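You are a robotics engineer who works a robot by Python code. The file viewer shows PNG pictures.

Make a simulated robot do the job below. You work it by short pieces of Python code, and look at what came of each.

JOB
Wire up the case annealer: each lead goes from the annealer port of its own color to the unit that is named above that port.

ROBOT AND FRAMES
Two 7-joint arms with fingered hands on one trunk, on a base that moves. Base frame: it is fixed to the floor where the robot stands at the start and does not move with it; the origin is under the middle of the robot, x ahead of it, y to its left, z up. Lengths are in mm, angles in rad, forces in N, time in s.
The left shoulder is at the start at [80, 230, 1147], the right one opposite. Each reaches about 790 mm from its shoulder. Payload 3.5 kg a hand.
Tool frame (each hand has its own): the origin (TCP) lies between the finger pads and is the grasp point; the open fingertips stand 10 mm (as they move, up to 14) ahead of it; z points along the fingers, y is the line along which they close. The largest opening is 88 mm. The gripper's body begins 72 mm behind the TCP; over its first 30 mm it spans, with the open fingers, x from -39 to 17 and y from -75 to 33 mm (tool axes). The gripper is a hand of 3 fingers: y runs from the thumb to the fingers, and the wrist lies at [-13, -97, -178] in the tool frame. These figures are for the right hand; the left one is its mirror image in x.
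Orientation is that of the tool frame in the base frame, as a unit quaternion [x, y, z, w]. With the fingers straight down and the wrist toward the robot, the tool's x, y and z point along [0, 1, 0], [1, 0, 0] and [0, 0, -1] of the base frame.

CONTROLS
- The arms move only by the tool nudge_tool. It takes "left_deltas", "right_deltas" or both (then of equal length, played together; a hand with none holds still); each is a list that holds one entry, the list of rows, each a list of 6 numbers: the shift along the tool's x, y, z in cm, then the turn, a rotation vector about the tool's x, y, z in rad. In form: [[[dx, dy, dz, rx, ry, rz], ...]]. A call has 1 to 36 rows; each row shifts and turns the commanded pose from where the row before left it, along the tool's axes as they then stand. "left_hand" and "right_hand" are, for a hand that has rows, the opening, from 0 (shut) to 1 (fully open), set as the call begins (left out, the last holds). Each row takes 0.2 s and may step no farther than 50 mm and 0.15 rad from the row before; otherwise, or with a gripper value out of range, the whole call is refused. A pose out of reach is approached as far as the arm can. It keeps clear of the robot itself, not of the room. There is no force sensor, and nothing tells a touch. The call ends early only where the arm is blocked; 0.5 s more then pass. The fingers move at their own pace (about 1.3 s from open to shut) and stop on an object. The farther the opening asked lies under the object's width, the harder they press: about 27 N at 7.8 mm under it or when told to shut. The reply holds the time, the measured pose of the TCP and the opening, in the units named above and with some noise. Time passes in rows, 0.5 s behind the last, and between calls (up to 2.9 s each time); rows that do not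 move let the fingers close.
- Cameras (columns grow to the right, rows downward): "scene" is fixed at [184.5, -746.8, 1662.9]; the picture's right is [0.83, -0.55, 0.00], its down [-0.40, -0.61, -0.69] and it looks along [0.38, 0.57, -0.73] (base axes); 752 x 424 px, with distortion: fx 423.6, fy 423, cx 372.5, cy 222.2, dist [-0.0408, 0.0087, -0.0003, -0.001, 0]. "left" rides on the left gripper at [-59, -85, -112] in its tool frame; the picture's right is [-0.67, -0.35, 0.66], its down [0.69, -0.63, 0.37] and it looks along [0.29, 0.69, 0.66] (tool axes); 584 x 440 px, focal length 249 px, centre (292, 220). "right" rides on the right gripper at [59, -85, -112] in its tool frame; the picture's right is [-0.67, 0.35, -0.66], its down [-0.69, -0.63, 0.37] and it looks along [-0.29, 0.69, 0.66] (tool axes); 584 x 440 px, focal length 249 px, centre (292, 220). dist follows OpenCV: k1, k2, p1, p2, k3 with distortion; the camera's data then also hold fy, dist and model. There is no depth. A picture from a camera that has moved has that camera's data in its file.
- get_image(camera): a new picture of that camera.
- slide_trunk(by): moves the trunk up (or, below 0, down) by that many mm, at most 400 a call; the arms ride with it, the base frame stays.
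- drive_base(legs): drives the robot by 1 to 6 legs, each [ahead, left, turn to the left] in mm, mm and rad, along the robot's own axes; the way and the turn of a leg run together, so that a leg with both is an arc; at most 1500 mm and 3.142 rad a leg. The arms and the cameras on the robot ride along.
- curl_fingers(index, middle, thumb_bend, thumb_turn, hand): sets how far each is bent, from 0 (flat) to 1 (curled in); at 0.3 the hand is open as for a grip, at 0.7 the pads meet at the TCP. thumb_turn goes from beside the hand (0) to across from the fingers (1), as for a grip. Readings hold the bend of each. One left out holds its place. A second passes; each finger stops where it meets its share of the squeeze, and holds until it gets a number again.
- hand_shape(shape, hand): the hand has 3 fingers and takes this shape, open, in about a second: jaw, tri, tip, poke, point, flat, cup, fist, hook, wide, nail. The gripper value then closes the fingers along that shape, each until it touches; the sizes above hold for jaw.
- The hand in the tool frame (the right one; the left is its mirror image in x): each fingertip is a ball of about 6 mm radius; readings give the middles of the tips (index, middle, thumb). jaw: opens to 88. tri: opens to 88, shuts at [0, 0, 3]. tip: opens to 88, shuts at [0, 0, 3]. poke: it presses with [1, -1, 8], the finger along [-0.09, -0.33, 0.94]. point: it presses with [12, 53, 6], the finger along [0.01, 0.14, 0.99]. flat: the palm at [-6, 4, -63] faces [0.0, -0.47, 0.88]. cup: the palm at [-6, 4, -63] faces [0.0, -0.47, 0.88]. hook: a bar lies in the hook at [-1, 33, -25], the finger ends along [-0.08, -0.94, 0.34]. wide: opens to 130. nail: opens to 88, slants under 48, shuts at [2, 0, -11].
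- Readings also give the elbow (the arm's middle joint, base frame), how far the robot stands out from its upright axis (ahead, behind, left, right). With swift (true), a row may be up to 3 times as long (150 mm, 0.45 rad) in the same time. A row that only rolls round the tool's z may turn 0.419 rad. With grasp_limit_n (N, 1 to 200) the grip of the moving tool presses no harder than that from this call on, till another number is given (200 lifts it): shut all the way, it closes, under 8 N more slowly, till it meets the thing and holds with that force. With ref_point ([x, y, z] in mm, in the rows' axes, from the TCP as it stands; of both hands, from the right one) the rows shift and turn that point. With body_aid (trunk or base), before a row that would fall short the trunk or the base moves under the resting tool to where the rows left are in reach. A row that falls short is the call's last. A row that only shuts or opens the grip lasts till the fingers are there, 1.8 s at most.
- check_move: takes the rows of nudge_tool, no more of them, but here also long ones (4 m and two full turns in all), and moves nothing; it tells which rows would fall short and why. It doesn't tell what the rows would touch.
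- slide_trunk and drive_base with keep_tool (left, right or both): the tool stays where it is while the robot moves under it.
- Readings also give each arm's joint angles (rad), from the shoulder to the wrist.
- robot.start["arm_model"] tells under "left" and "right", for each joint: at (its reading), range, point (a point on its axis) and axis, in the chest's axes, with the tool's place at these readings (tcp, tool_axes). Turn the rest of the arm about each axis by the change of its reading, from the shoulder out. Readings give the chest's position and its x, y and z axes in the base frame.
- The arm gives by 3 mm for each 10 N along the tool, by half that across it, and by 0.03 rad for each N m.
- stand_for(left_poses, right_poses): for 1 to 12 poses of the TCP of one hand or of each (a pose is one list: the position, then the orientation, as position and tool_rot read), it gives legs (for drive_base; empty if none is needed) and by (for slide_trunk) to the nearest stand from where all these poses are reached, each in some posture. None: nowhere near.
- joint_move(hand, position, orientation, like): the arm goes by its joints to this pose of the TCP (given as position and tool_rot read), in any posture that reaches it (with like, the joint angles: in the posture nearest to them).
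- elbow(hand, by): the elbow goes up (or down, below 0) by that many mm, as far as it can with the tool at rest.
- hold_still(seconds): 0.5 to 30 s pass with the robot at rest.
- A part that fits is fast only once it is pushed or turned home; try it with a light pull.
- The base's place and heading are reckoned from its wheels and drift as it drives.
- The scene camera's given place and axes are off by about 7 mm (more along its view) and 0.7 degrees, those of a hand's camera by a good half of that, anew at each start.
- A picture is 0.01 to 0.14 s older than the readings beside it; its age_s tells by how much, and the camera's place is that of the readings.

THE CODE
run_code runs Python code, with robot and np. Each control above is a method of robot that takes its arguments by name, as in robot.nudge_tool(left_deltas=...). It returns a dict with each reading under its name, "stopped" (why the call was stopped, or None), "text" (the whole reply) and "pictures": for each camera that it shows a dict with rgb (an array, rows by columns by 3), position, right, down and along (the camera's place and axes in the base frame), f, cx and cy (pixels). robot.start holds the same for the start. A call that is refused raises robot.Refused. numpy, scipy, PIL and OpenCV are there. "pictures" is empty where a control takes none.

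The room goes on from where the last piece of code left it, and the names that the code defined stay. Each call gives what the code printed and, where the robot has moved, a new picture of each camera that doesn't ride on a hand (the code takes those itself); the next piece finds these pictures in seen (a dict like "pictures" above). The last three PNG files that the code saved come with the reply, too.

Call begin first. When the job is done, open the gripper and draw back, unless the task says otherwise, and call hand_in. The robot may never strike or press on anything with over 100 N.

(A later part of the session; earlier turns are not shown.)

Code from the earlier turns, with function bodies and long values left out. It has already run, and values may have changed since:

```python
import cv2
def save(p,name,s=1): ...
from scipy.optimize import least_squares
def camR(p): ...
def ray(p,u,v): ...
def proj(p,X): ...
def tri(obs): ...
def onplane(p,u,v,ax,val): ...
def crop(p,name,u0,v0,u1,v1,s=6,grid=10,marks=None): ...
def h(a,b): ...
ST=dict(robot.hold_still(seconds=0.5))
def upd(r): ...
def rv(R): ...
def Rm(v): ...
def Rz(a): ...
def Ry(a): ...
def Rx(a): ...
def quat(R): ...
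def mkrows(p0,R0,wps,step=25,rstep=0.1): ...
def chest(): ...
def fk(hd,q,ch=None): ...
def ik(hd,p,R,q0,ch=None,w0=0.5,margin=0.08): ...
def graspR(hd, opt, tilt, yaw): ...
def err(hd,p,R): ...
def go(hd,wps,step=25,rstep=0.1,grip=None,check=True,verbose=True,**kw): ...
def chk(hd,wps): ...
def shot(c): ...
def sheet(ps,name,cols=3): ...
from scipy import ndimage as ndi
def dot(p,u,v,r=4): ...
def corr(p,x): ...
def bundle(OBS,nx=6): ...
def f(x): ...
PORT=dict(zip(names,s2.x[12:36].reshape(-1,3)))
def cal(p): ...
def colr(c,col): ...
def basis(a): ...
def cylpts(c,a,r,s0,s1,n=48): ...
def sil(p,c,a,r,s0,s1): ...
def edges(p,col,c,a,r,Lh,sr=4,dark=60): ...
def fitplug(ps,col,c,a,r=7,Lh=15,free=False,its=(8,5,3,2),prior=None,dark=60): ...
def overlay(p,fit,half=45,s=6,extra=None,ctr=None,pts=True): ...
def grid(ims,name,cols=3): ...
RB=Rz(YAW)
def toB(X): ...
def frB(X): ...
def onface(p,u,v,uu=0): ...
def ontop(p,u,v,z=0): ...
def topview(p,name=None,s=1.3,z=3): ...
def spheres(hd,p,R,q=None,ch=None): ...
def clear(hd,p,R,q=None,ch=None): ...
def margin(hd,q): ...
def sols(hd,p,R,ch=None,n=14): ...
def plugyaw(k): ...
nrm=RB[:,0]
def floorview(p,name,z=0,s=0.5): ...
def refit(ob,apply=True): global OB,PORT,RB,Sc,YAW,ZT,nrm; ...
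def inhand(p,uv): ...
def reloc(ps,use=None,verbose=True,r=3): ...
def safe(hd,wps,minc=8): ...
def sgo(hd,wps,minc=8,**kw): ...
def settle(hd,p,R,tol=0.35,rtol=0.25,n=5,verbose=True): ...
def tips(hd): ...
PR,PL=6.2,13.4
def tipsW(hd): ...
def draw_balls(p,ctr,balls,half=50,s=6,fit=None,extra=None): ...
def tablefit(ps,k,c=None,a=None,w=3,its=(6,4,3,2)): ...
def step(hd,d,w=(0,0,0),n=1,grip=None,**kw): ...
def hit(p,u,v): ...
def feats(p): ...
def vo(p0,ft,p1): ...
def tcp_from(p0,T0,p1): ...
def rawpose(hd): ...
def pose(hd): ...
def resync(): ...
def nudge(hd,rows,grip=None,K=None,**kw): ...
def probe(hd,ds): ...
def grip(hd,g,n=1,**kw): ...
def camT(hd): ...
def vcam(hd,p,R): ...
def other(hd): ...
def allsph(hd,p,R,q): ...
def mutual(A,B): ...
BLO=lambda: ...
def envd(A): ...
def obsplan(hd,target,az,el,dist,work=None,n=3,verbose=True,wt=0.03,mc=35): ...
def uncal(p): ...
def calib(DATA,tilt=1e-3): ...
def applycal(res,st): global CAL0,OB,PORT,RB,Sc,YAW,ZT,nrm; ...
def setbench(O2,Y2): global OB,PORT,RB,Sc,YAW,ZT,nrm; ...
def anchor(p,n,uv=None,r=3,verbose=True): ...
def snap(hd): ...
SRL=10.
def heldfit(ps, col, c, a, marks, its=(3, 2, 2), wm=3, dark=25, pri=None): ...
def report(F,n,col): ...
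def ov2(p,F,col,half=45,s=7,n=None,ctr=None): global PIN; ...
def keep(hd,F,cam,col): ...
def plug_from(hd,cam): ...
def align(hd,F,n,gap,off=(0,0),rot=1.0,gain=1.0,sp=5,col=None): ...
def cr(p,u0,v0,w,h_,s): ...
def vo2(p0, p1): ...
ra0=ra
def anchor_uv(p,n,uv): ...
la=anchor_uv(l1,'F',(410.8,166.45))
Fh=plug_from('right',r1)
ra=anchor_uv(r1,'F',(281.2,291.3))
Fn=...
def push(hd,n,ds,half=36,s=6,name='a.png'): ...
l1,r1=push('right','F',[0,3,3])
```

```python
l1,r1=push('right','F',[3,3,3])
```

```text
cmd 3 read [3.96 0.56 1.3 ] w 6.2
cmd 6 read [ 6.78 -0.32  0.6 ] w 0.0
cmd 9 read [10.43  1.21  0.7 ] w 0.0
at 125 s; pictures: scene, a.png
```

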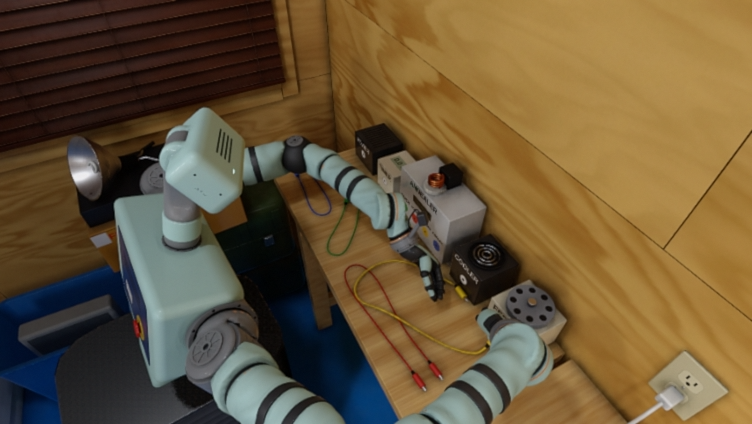

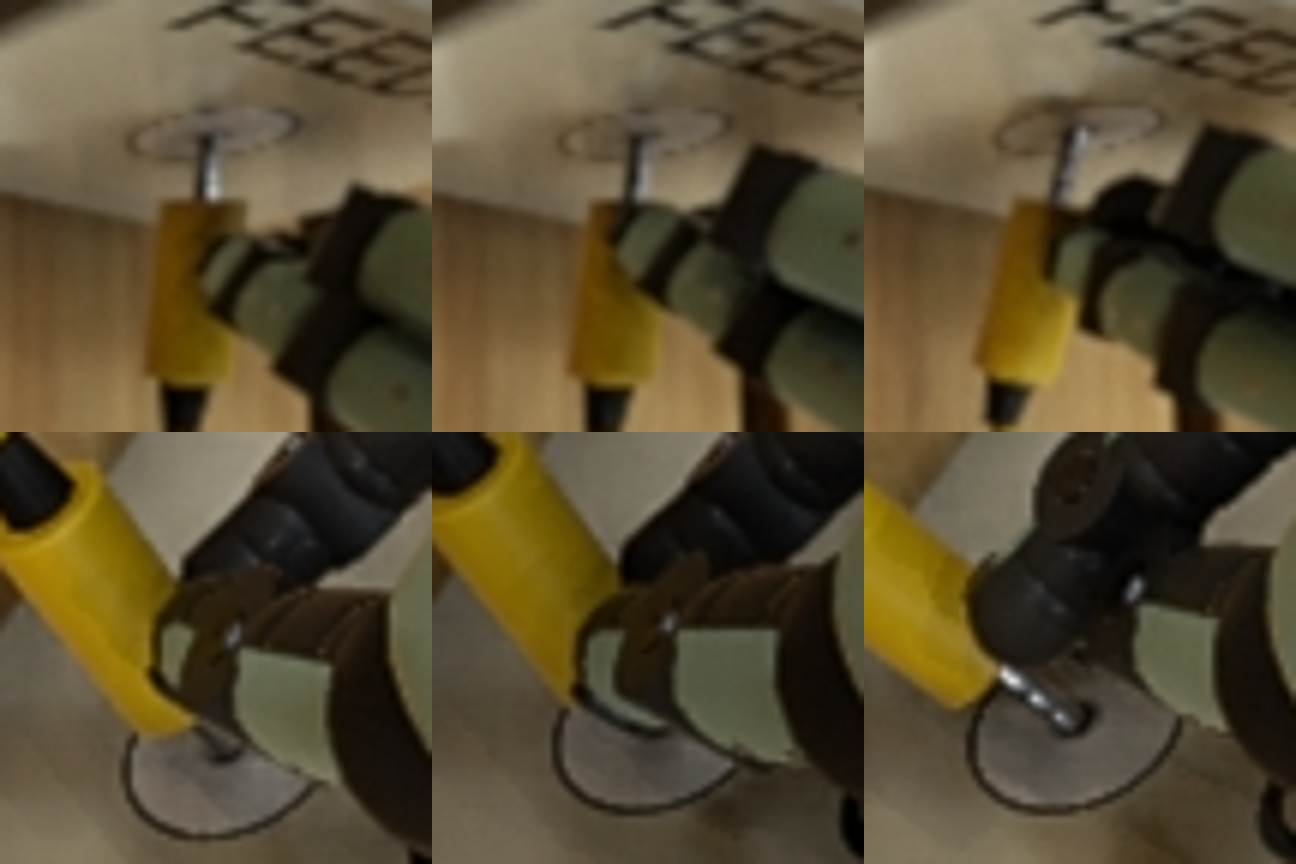

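```python
l1,r1=snap('left'),snap('right');print(tips('right'))
grid([cr(l1,350,140,120,120,6),cr(r1,200,200,120,120,6)],'a.png',2)
```

```text
[[  7.5   3.3   3.7]
 [ -7.   -3.3 -44.7]
 [  0.2  -0.5   1.3]]
at 126 s; pictures: a.png
```

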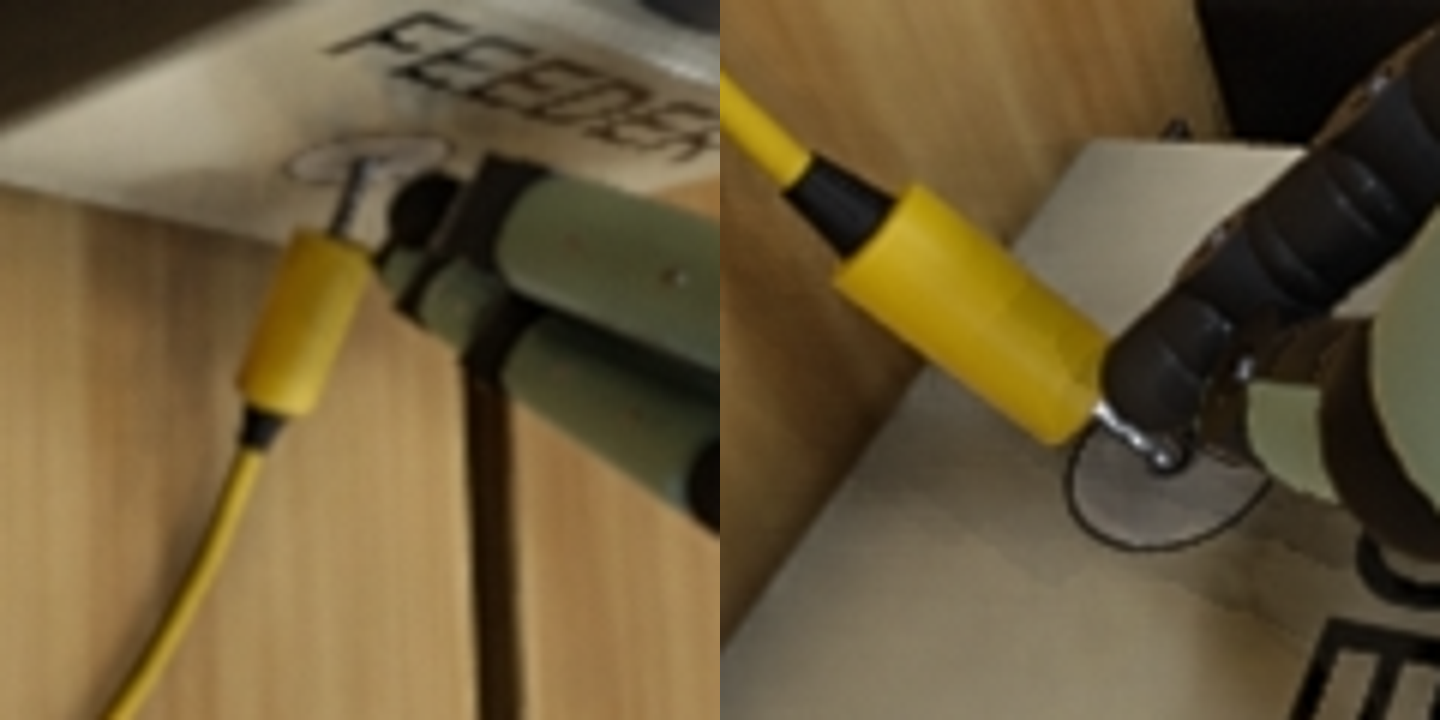

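```python
step('right',RB@[-1,0,6],n=2)
grip('right',28/88,n=2)
step('right',RB@[-22,0,4],n=3)
l1,r1=snap('left'),snap('right');la=anchor(l1,'F',uv=(410.8,166.4),r=1);ra=r1
grid([cr(l1,350,140,120,120,6),cr(r1,200,220,120,120,6)],'a.png',2)
crop(l1,'b.png',375,155,430,225,12,5);crop(r1,'c.png',215,235,305,325,10,5)
```

```text
width 27.6 tips [[-0.2, 20.0, 3.4], [-7.4, -2.5, -40.3], [-0.3, -20.5, 2.9]]
anchor left F [408.11 168.48] shift [ 1.74 -1.34  2.79]
at 129 s; pictures: scene, a.png, b.png, c.png
```

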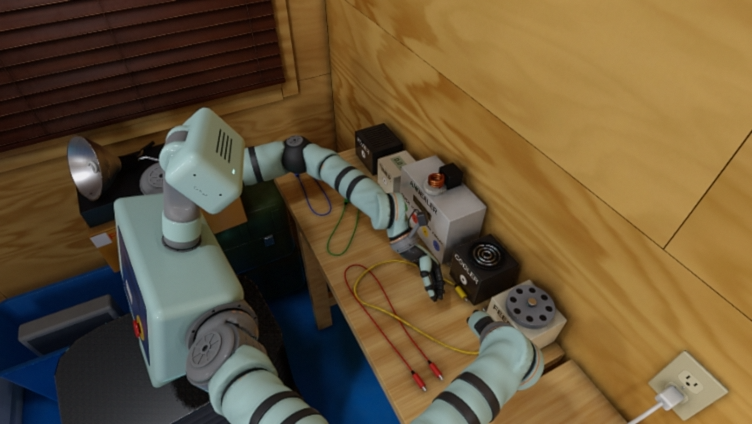

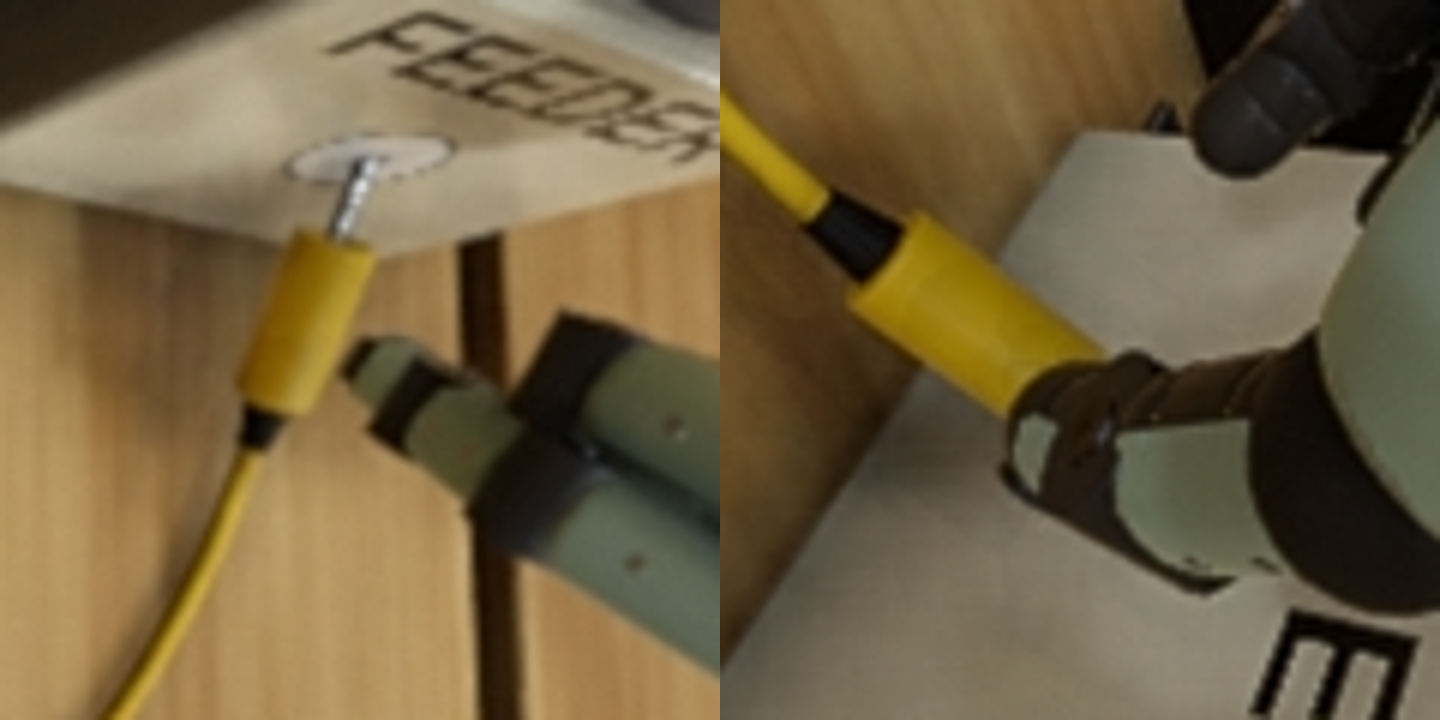

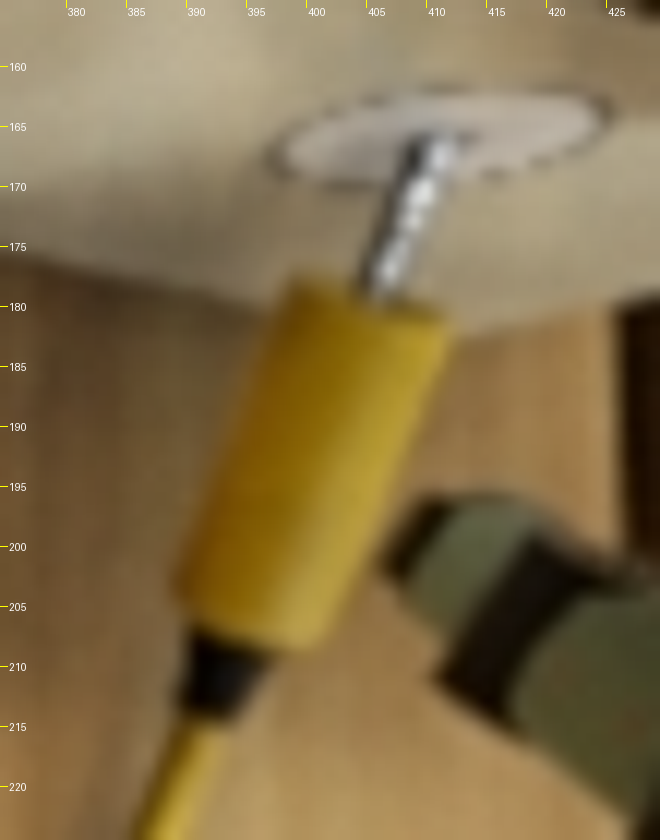

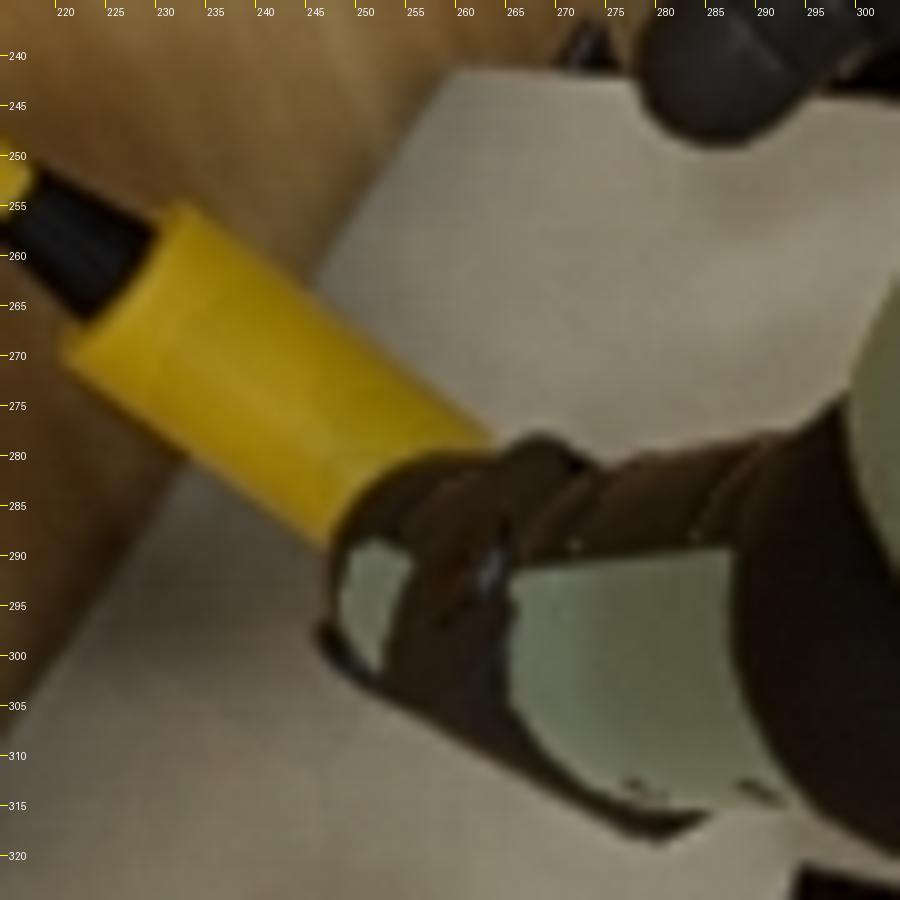

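```python
la=anchor_uv(l1,'F',(410.8,166.3))
a0=RB@np.array([.87,0,.5]);c0=PORT['F']-26*a0
Fp=heldfit([la,r1],'y',c0,a0,[(0,PL,405.8,179.5),(0,-PL,394.8,206),(0,-PL-SRL,391.5,214),(1,-PL,226.8,262.5),(1,-PL-SRL,215.8,254)],wm=1,its=(4,3,2),dark=60)
report(Fp,'F','y')
tw=tipsW('right')[[0,2]];print(toB(tw))
grid([draw_balls(x,Fp['c']+[0,0,10],tw,50,7,Fp,PORT['F']) for x in(la,r1)],'a.png',2)
```

```text
marks only [ -21.74 -328.37   25.21] [0.84 0.07 0.53] | fit [ -22.39 -328.56   26.01] [0.86 0.12 0.49] [50, 72] 0.18 mark res [-0.3  0.4  2.   0.3  2.3  1.6  0.9  0.7 -0.1  0.4]
tip rel hole [ 1.27 -0.2  -0.58] yaw 8.1 pitch 29.3
[[ -37.14 -307.65   53.63]
 [ -36.55 -348.15   53.94]]
at 129 s; pictures: a.png
```

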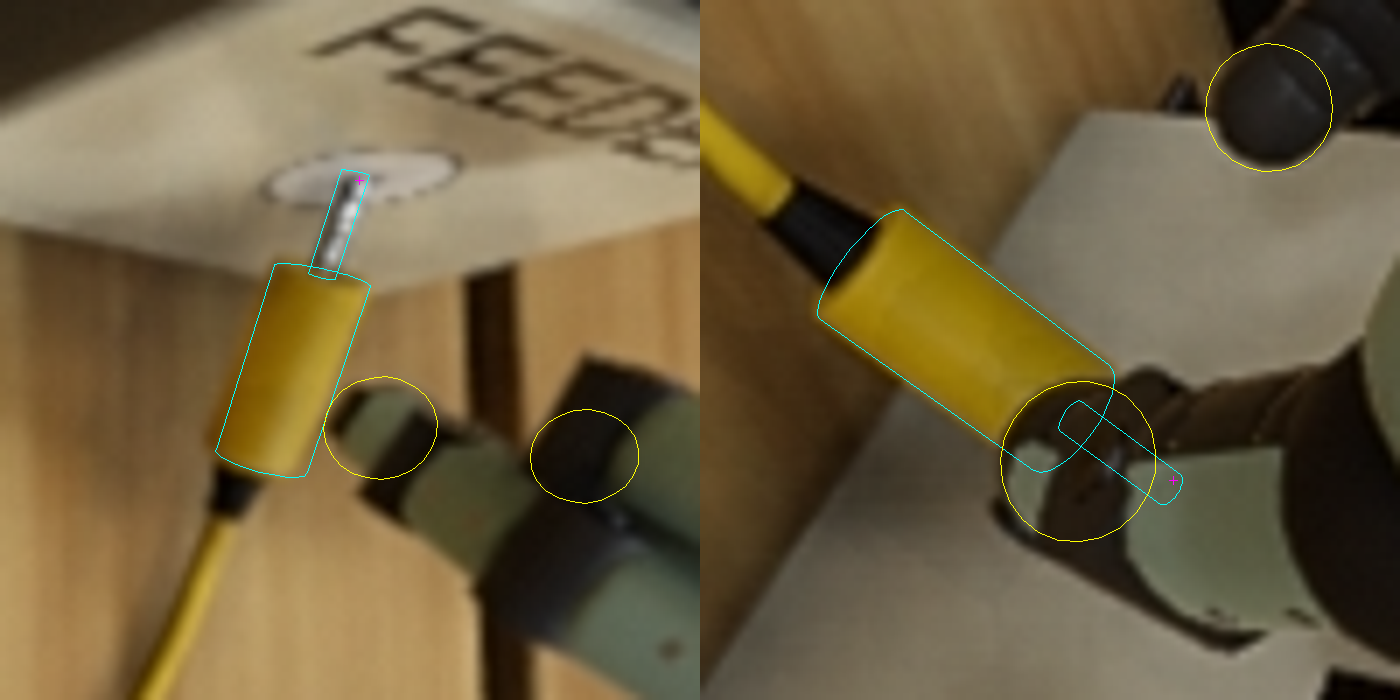

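```python
G=np.array([0,0.5,3.4])
def graspRa(hd,a,tilt):
    a=a/np.linalg.norm(a);return Rz(np.degrees(np.arctan2(a[1],a[0])))@Ry(-np.degrees(np.arcsin(a[2])))@graspR(hd,'B',tilt,0)
def updir(a):u=np.array([0,0,1.])-a*a[2];return u/np.linalg.norm(u)
Rg=graspRa('right',Fp['a'],28);up=updir(Fp['a']);gp=Fp['c']-2*Fp['a']-0.5*up-Rg@G
print(clear('right',gp,Rg))
sgo('right',[(gp+22*up,Rg),(gp+6*up,Rg)],minc=5,step=8,rstep=0.06)
l1,r1=snap('left'),snap('right')
def intool(hd,cam,F):
    t,C=camT(hd);return t+C@camR(cam)@(F['c']-cam['position']),C@camR(cam)@F['a']
def relgrip(hd,cam,F):
    c,a=intool(hd,cam,F);tp=tips(hd)[[0,2]];m=tp.mean(0);side=np.array([0,1.,0]);side=side-a*(a@side);side/=np.linalg.norm(side);u=np.cross(a,side);u*=-np.sign(u[2])
    print('plug in tool',c,a,'| pinch rel plug: along %.1f side %.1f above %.1f'%((m-c)@a,(m-c)@side,(m-c)@u),'each',((tp-c)@u).round(1));return c,a
Fq=fitplug([r1],'y',Fp['c'],Fp['a'],PR,PL,its=(4,3,2),prior=lambda c,a:np.r_[(a-Fp['a'])*60,(c-Fp['c'])*.3]);print(Fq['c']-Fp['c'],Fq['n'])
relgrip('right',r1,Fq)
tw=tipsW('right')[[0,2]]
grid([draw_balls(x,Fp['c'],tw,50,7,f,PORT['F']) for x,f in((anchor_uv(l1,'F',(410.8,166.3)),Fp),(r1,Fq))],'a.png',2)
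```

```text
(np.float64(12.1), 'cam', 'table2')
right at [ 607.06 -537.4   892.  ] err [-0.36  1.04  0.75] [-0.12 -0.04 -0.07] q [-0.391, 1.676, 0.588, 1.794, 2.864, -0.726, -2.185]
   clear (np.float64(16.5), 'cam', 'table2') elbow [-440. -501.  179.]
[ 4.69  2.77 -0.8 ] [54]
plug in tool [-1.64  4.51 12.36] [-0.88  0.05  0.47] | pinch rel plug: along -5.8 side -4.5 above 7.5 each [7.3 7.7]
at 132 s; pictures: scene, a.png
```

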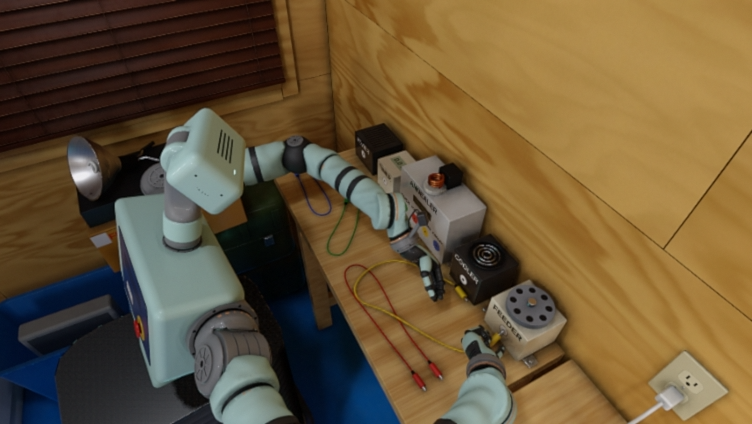

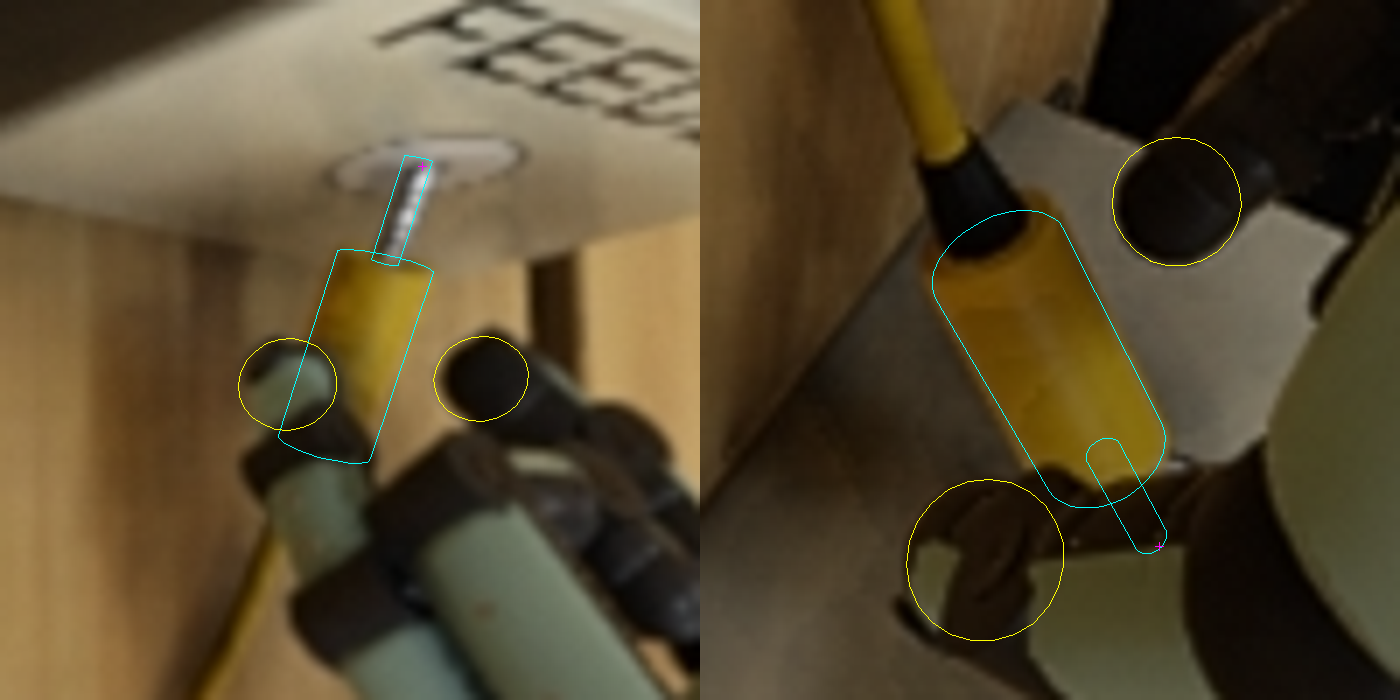

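```python
_colr=colr
def colr(c,col):
    v=_colr(c,col)
    if col=='y':
        c=np.asarray(c,float);R,Gc,B=c[...,0],c[...,1],c[...,2]
        v=np.maximum(v,np.where(Gc>0.48*R,(0.45-(B+3)/((R+Gc)/2+3))/0.25,0))
    return v
la=anchor_uv(l1,'F',(410.8,166.3))
Fq=fitplug([r1,la],'y',Fp['c'],Fp['a'],PR,PL,its=(4,3,2),dark=40,prior=lambda c,a:np.r_[(a-Fp['a'])*20,(c-Fp['c'])*.3]);print(Fq['c']-Fp['c'],Fq['n'],Fq['res']);report(Fq,'F','y')
relgrip('right',r1,Fq)
grid([ov2(x,Fq,'y',45,8,'F',Fq['c']) for x in(la,r1)],'a.png',2)
```

```text
[-0.3  -0.06 -0.92] [80, 35] 0.14893425499224122
tip rel hole [ 0.57 -0.29 -0.81] yaw 8.2 pitch 31.0
plug in tool [1.21 1.81 8.17] [-0.9   0.    0.44] | pinch rel plug: along -0.9 side -2.1 above 5.1 each [4.9 5.4]
at 132 s; pictures: a.png
```

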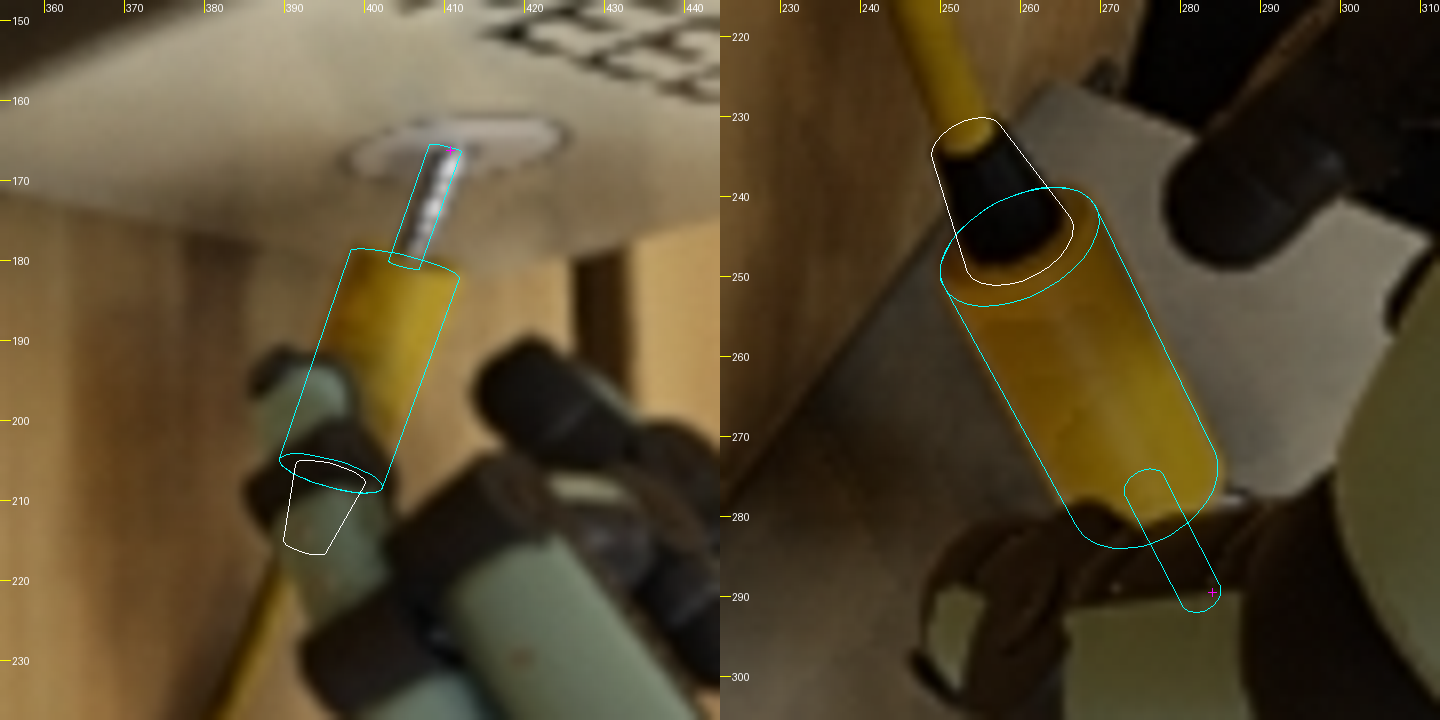

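```python
R=pose('right')[1]
step('right',-5.6*updir(Fq['a'])+1.5*R[:,1]-1.2*Fq['a'],n=2,K=0)
grip('right',0.0,grasp_limit_n=20);upd(robot.hold_still(seconds=0.8));print(ST['right_grip_width'],tips('right'))
l1,r1=snap('left'),snap('right');la=anchor_uv(l1,'F',(410.8,166.3))
Fq2=fitplug([r1,la],'y',Fq['c'],Fq['a'],PR,PL,its=(4,3,2),dark=40,prior=lambda c,a:np.r_[(a-Fq['a'])*20,(c-Fq['c'])*.3]);print(Fq2['n'],Fq2['res']);report(Fq2,'F','y')
relgrip('right',r1,Fq2)
grid([ov2(x,Fq2,'y',45,8,'F',Fq['c']) for x in(la,r1)],'a.png',2)
```

```text
width 8.4 tips [[0.1, 10.1, 2.6], [-7.4, -3.0, -45.0], [0.5, -6.9, 1.8]]
9.1 [[  1.1  12.    2.8]
 [ -6.4  -1.  -48.8]
 [  0.2  -9.3   1.8]]
[18, 35] 0.2982049562301583
tip rel hole [-0.1   0.77 -1.65] yaw 8.1 pitch 31.4
plug in tool [-0.57  0.45  5.5 ] [-0.9  -0.    0.44] | pinch rel plug: along -2.5 side 0.9 above 2.3 each [1.7 3. ]
at 135 s; pictures: scene, a.png
```

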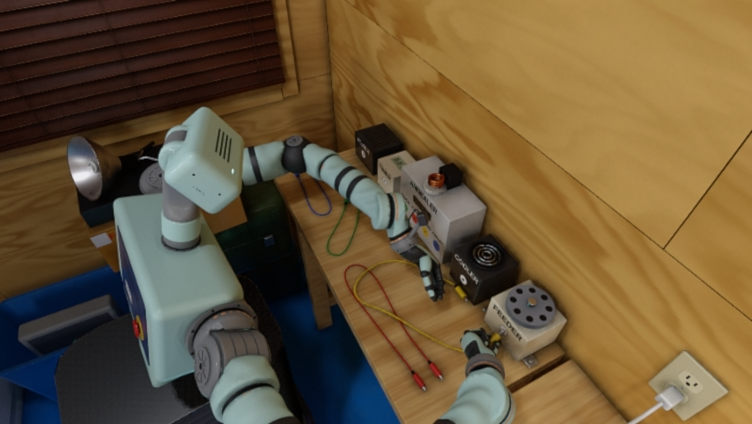

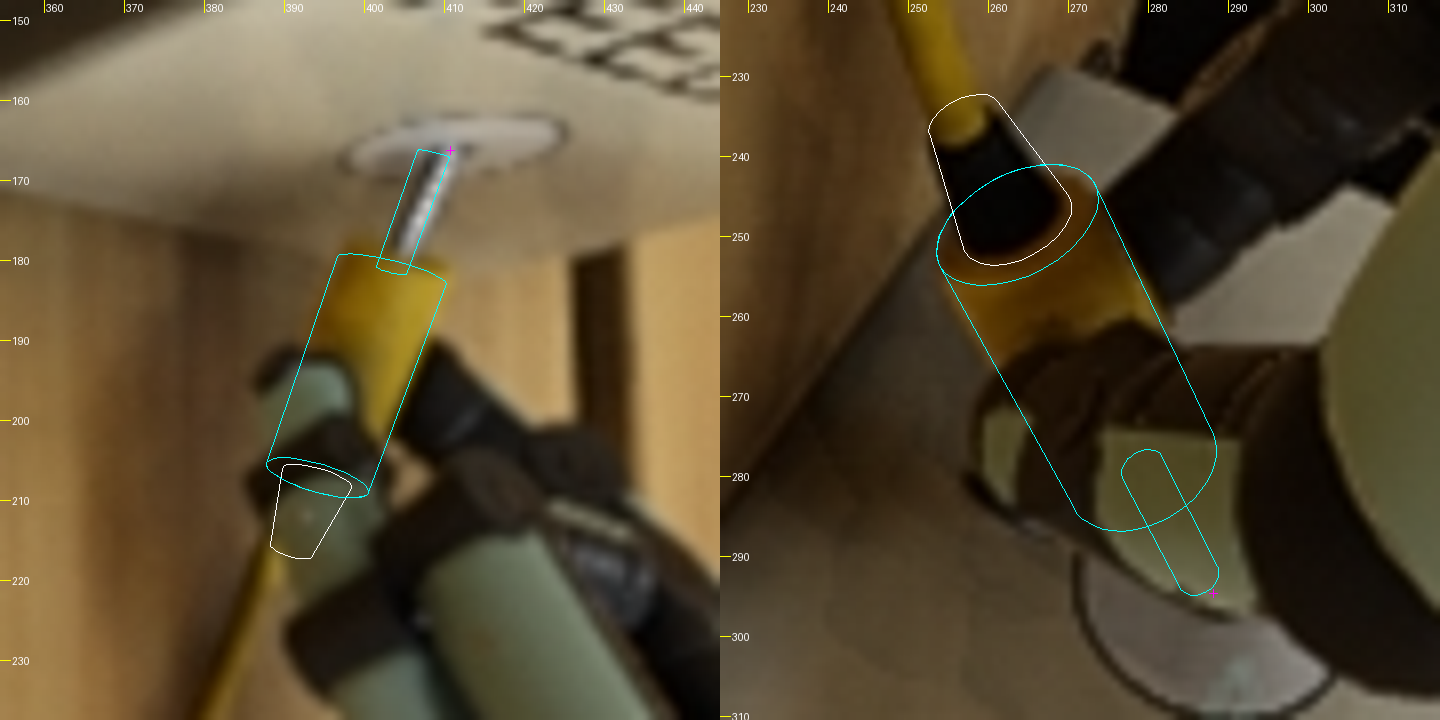

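```python
grip('right',22/88,n=2);la0=snap('left')
step('right',-2.8*updir(Fq['a']),n=2,K=0);ra0=snap('right')
grip('right',0.0,grasp_limit_n=20);upd(robot.hold_still(seconds=0.8));print(ST['right_grip_width'],tips('right'))
l2,r2=snap('left'),snap('right')
ims=[cr(x,375,155,60,70,7) for x in(l1,la0,l2)]+[cr(x,245,225,60,70,7) for x in(r1,ra0,r2)]
for im in ims:im[::70]=255;im[:,::70]=255
grid(ims,'a.png',3)
```

```text
width 23.2 tips [[-0.3, 17.1, 3.2], [-7.1, -2.9, -41.7], [-0.1, -16.7, 1.4]]
width 8.9 tips [[0.4, 9.7, 3.1], [-7.0, -2.7, -44.9], [-0.9, -9.6, 1.9]]
8.8 [[  0.4   9.7   3.1]
 [ -7.1  -2.3 -49.3]
 [ -0.9  -9.6   1.9]]
at 139 s; pictures: scene, a.png
```

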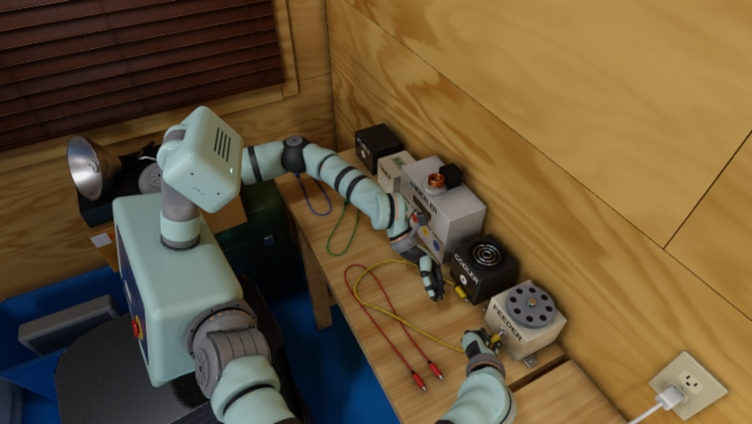

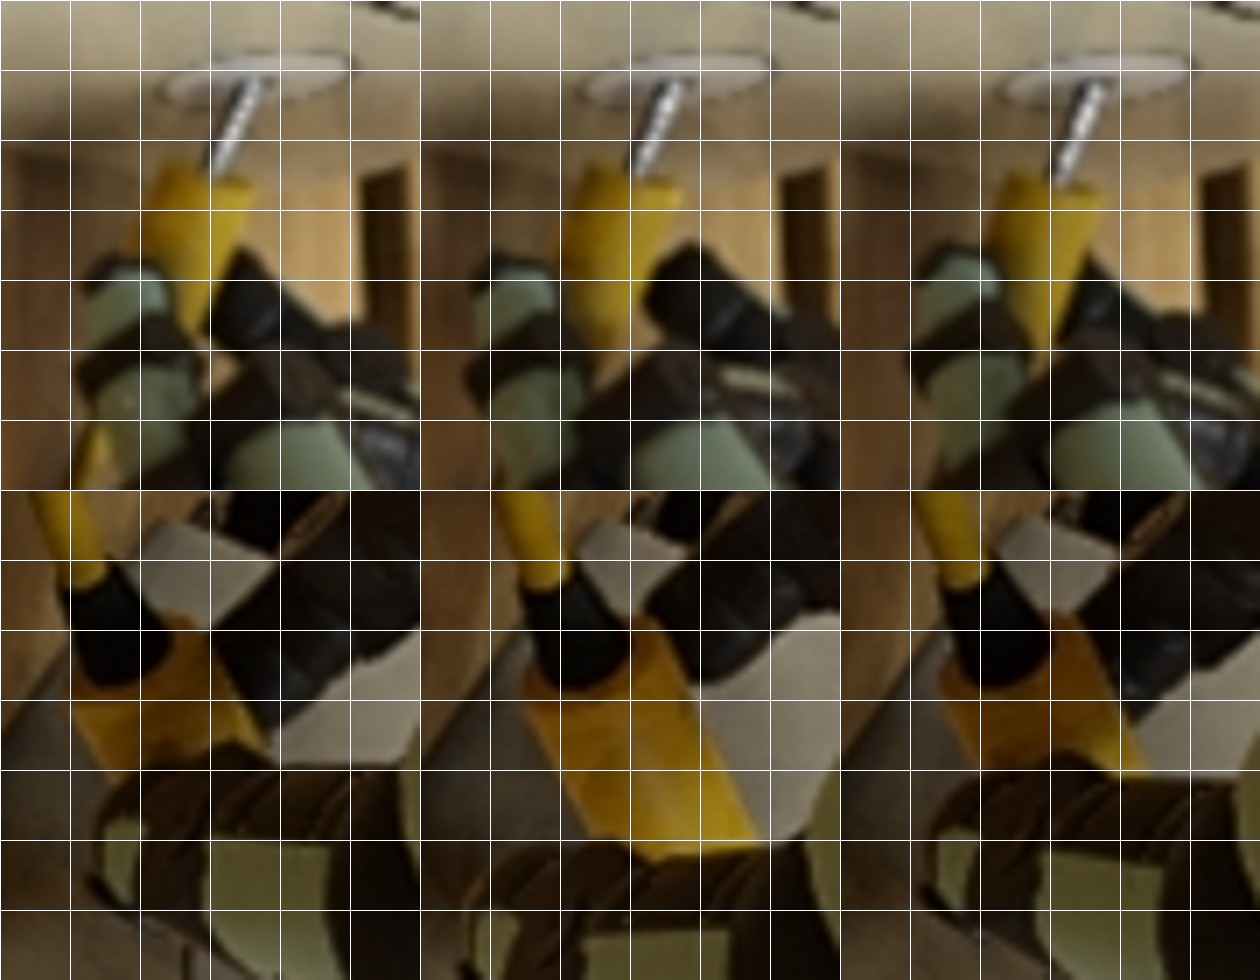

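```python
la=anchor_uv(l2,'F',(410.8,166.3))
Fq3=heldfit([la,r2],'y',Fq['c'],Fq['a'],[(0,PL,406,181),(0,PL+12,410.3,167.5),(1,-PL-SRL,262.6,236),(1,-PL,268.5,248)],dark=40,wm=1.5)
report(Fq3,'F','y');relgrip('right',r2,Fq3);keep('right',Fq3,r2,'y')
step('right',-4*Fq3['a'],n=1,K=0);Fq3['c']=Fq3['c']-4*Fq3['a']
align('right',Fq3,'F',7)
l1,r1=snap('left'),snap('right');la=anchor(l1,'F',uv=(410.8,166.3),r=1)
Fh=plug_from('right',r1);report(Fh,'F','y');print(ST['right_grip_width'],tips('right'))
crop(la,'b.png',390,155,435,230,12,5);crop(r1,'a.png',245,220,310,315,10,5)
```

```text
marks only [ -22.52 -328.62   25.05] [0.84 0.09 0.53] | fit [ -23.47 -328.83   24.66] [0.85 0.11 0.51] [30, 27] 0.2 mark res [-1.2  0.5 -1.1  1.6  0.1 -1.5  0.4 -0. ]
tip rel hole [-0.05 -0.76 -1.46] yaw 7.4 pitch 30.4
plug in tool [-1.5  -0.09  1.47] [-0.89 -0.01  0.45] | pinch rel plug: along -0.7 side 0.1 above -1.5 each [-2.3 -0.7]
plug in tool [-1.5  -0.09  1.47] [-0.89 -0.01  0.45]
move [-7.97  4.61 18.88] turn [-0.   30.52 -6.73]
anchor left F [410.39 166.58] shift [ 0.38 -0.27  0.59]
tip rel hole [-8.23  0.79  1.37] yaw 0.3 pitch 0.3
8.8 [[  0.4   9.7   3.1]
 [ -7.1  -2.3 -49.3]
 [ -0.9  -9.6   1.9]]
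at 145 s; pictures: scene, b.png, a.png
```

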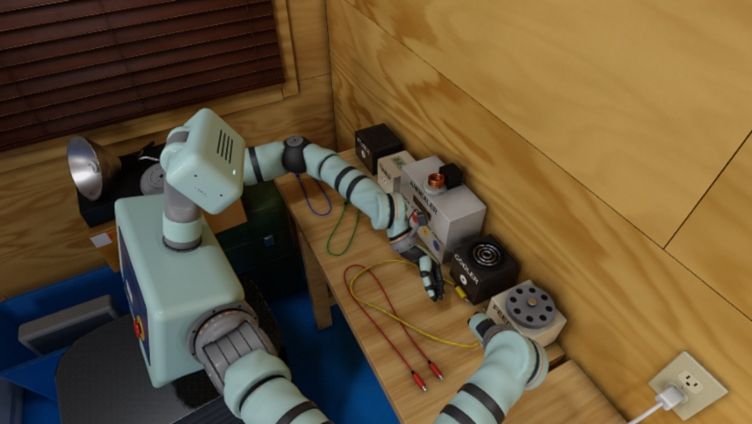

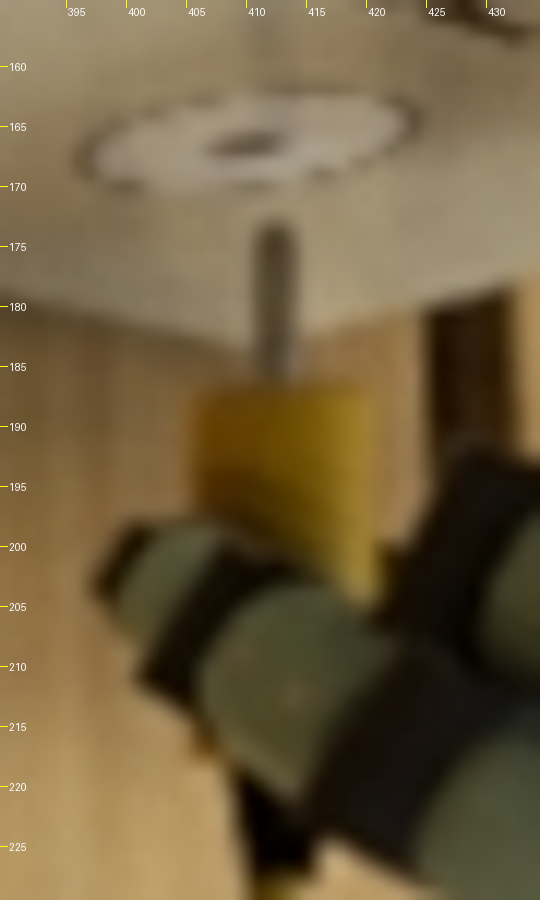

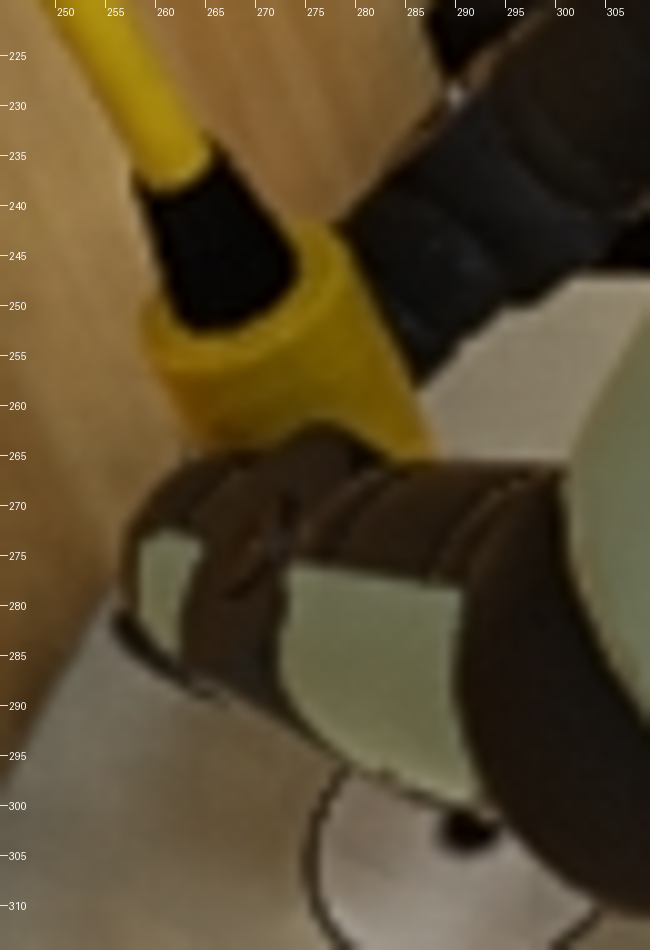

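```python
ra=anchor_uv(r1,'F',(291.4,302.2));la=anchor_uv(l1,'F',(410.2,166.5))
def ypri(hd,w=25):
    y=pose(hd)[1][:,1];return lambda c,a:np.array([a@y*w])
Fn=heldfit([la,ra],'y',Fh['c'],Fh['a'],[(0,PL+14,412.4,172.6),(0,PL,412.6,187.5),(0,-PL-SRL,413,228.3),(1,-PL-SRL,261.8,235.3),(1,-PL,268.6,248.6)],pri=ypri('right'))
report(Fn,'F','y');keep('right',Fn,ra,'y');relgrip('right',ra,Fn)
align('right',Fn,'F',2.5,rot=0.7)
l1,r1=snap('left'),snap('right')
crop(l1,'b.png',390,155,435,230,12,5);crop(r1,'a.png',245,220,310,320,10,5)
```

```text
marks only [ -34.6  -323.53   41.72] [1.   0.02 0.07] | fit [ -34.46 -324.32   41.42] [ 1.   -0.04  0.07] [21, 33] 0.19 mark res [ 1.7  0.5  0.7  0.8 -1.7  0.5 -0.1  0.   0.1  0.4 -0.4]
tip rel hole [-7.16 -0.33  3.43] yaw -2.1 pitch 4.2
plug in tool [-2.61 -0.23  1.95] [-0.92 -0.05  0.38]
plug in tool [-2.61 -0.23  1.95] [-0.92 -0.05  0.38] | pinch rel plug: along -2.0 side 0.2 above -1.4 each [-2.2 -0.6]
move [ 4.58 -0.43 -1.92] turn [-0.    2.95  1.49]
at 146 s; pictures: scene, b.png, a.png
```

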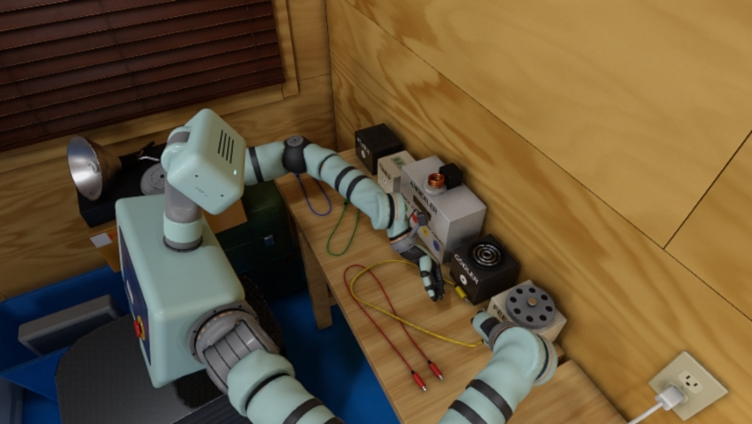

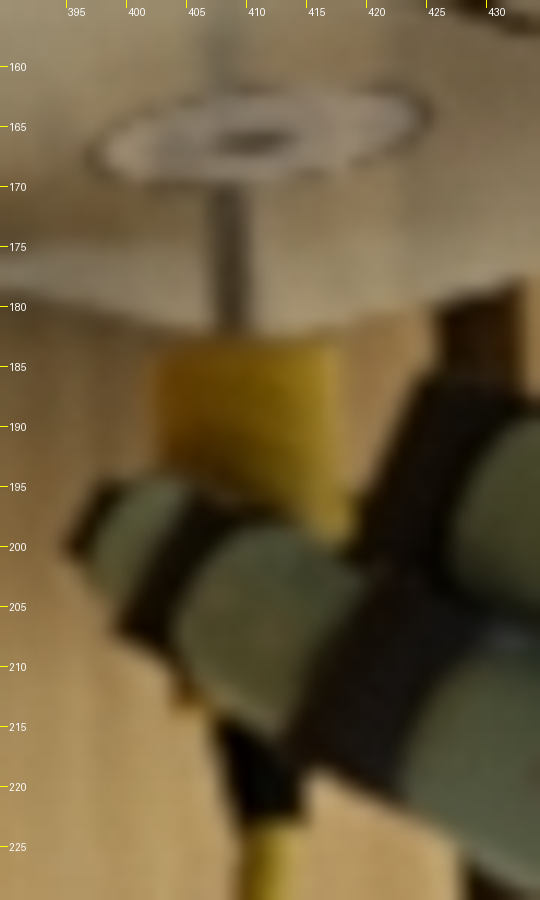

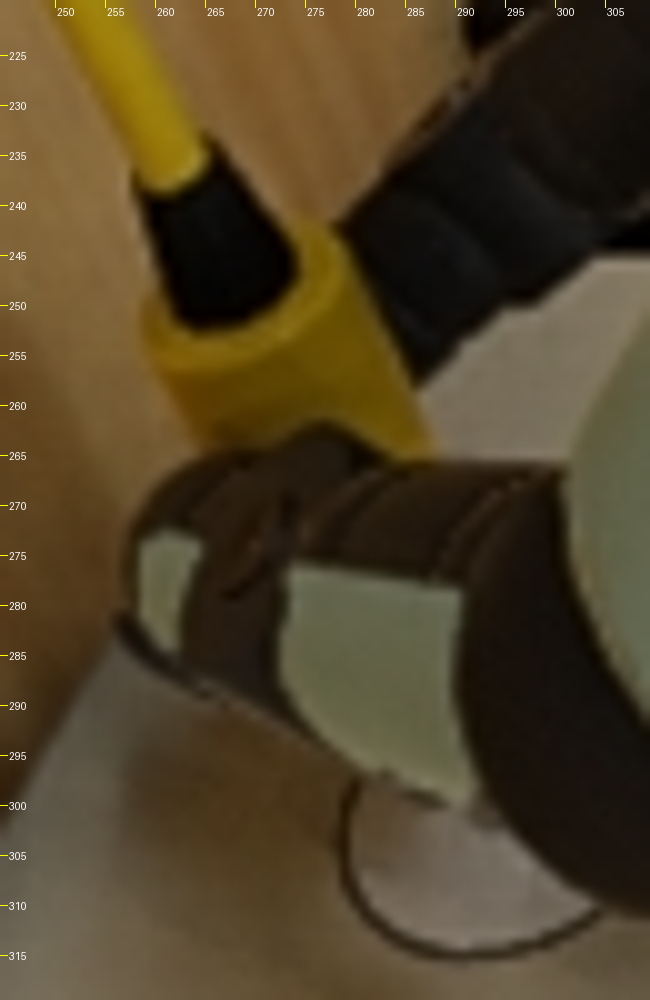

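```python
ra=anchor_uv(r1,'F',(294,300.7));la=anchor_uv(l1,'F',(410.9,166.2))
Fh=plug_from('right',ra)
Fn=heldfit([la,ra],'y',Fh['c'],Fh['a'],[(0,PL+14,408.6,168.5),(0,PL+10,408.7,172.7),(0,PL,409.2,183.4),(0,-PL-SRL,411.8,223.6),(1,-PL-SRL,261.8,235.3),(1,-PL,268.6,248.6)],pri=ypri('right',40))
report(Fn,'F','y');keep('right',Fn,ra,'y')
align('right',Fn,'F',1.5,rot=0)
l1,r1=push('right','F',[0,3,3])
```

```text
marks only [ -30.28 -322.67   39.41] [1.   0.04 0.02] | fit [ -30.83 -323.43   39.16] [ 1.    0.02 -0.01] [33, 31] 0.39 mark res [-0.1  1.2  0.1  1.2  0.2  1.2 -0.   1.1 -0.  -0.   0.   0.1 -0.2]
tip rel hole [-3.44  2.21 -1.  ] yaw 1.3 pitch -0.3
plug in tool [-2.11 -0.04  1.79] [-0.91 -0.02  0.41]
move [ 1.94 -2.21  1.  ] turn [0. 0. 0.]
cmd 0 read [0. 0. 0.] w 8.8
cmd 3 read [ 3.61  1.02 -0.4 ] w 8.8
cmd 6 read [ 5.98  0.5  -2.  ] w 8.8
at 148 s; pictures: scene, a.png
```

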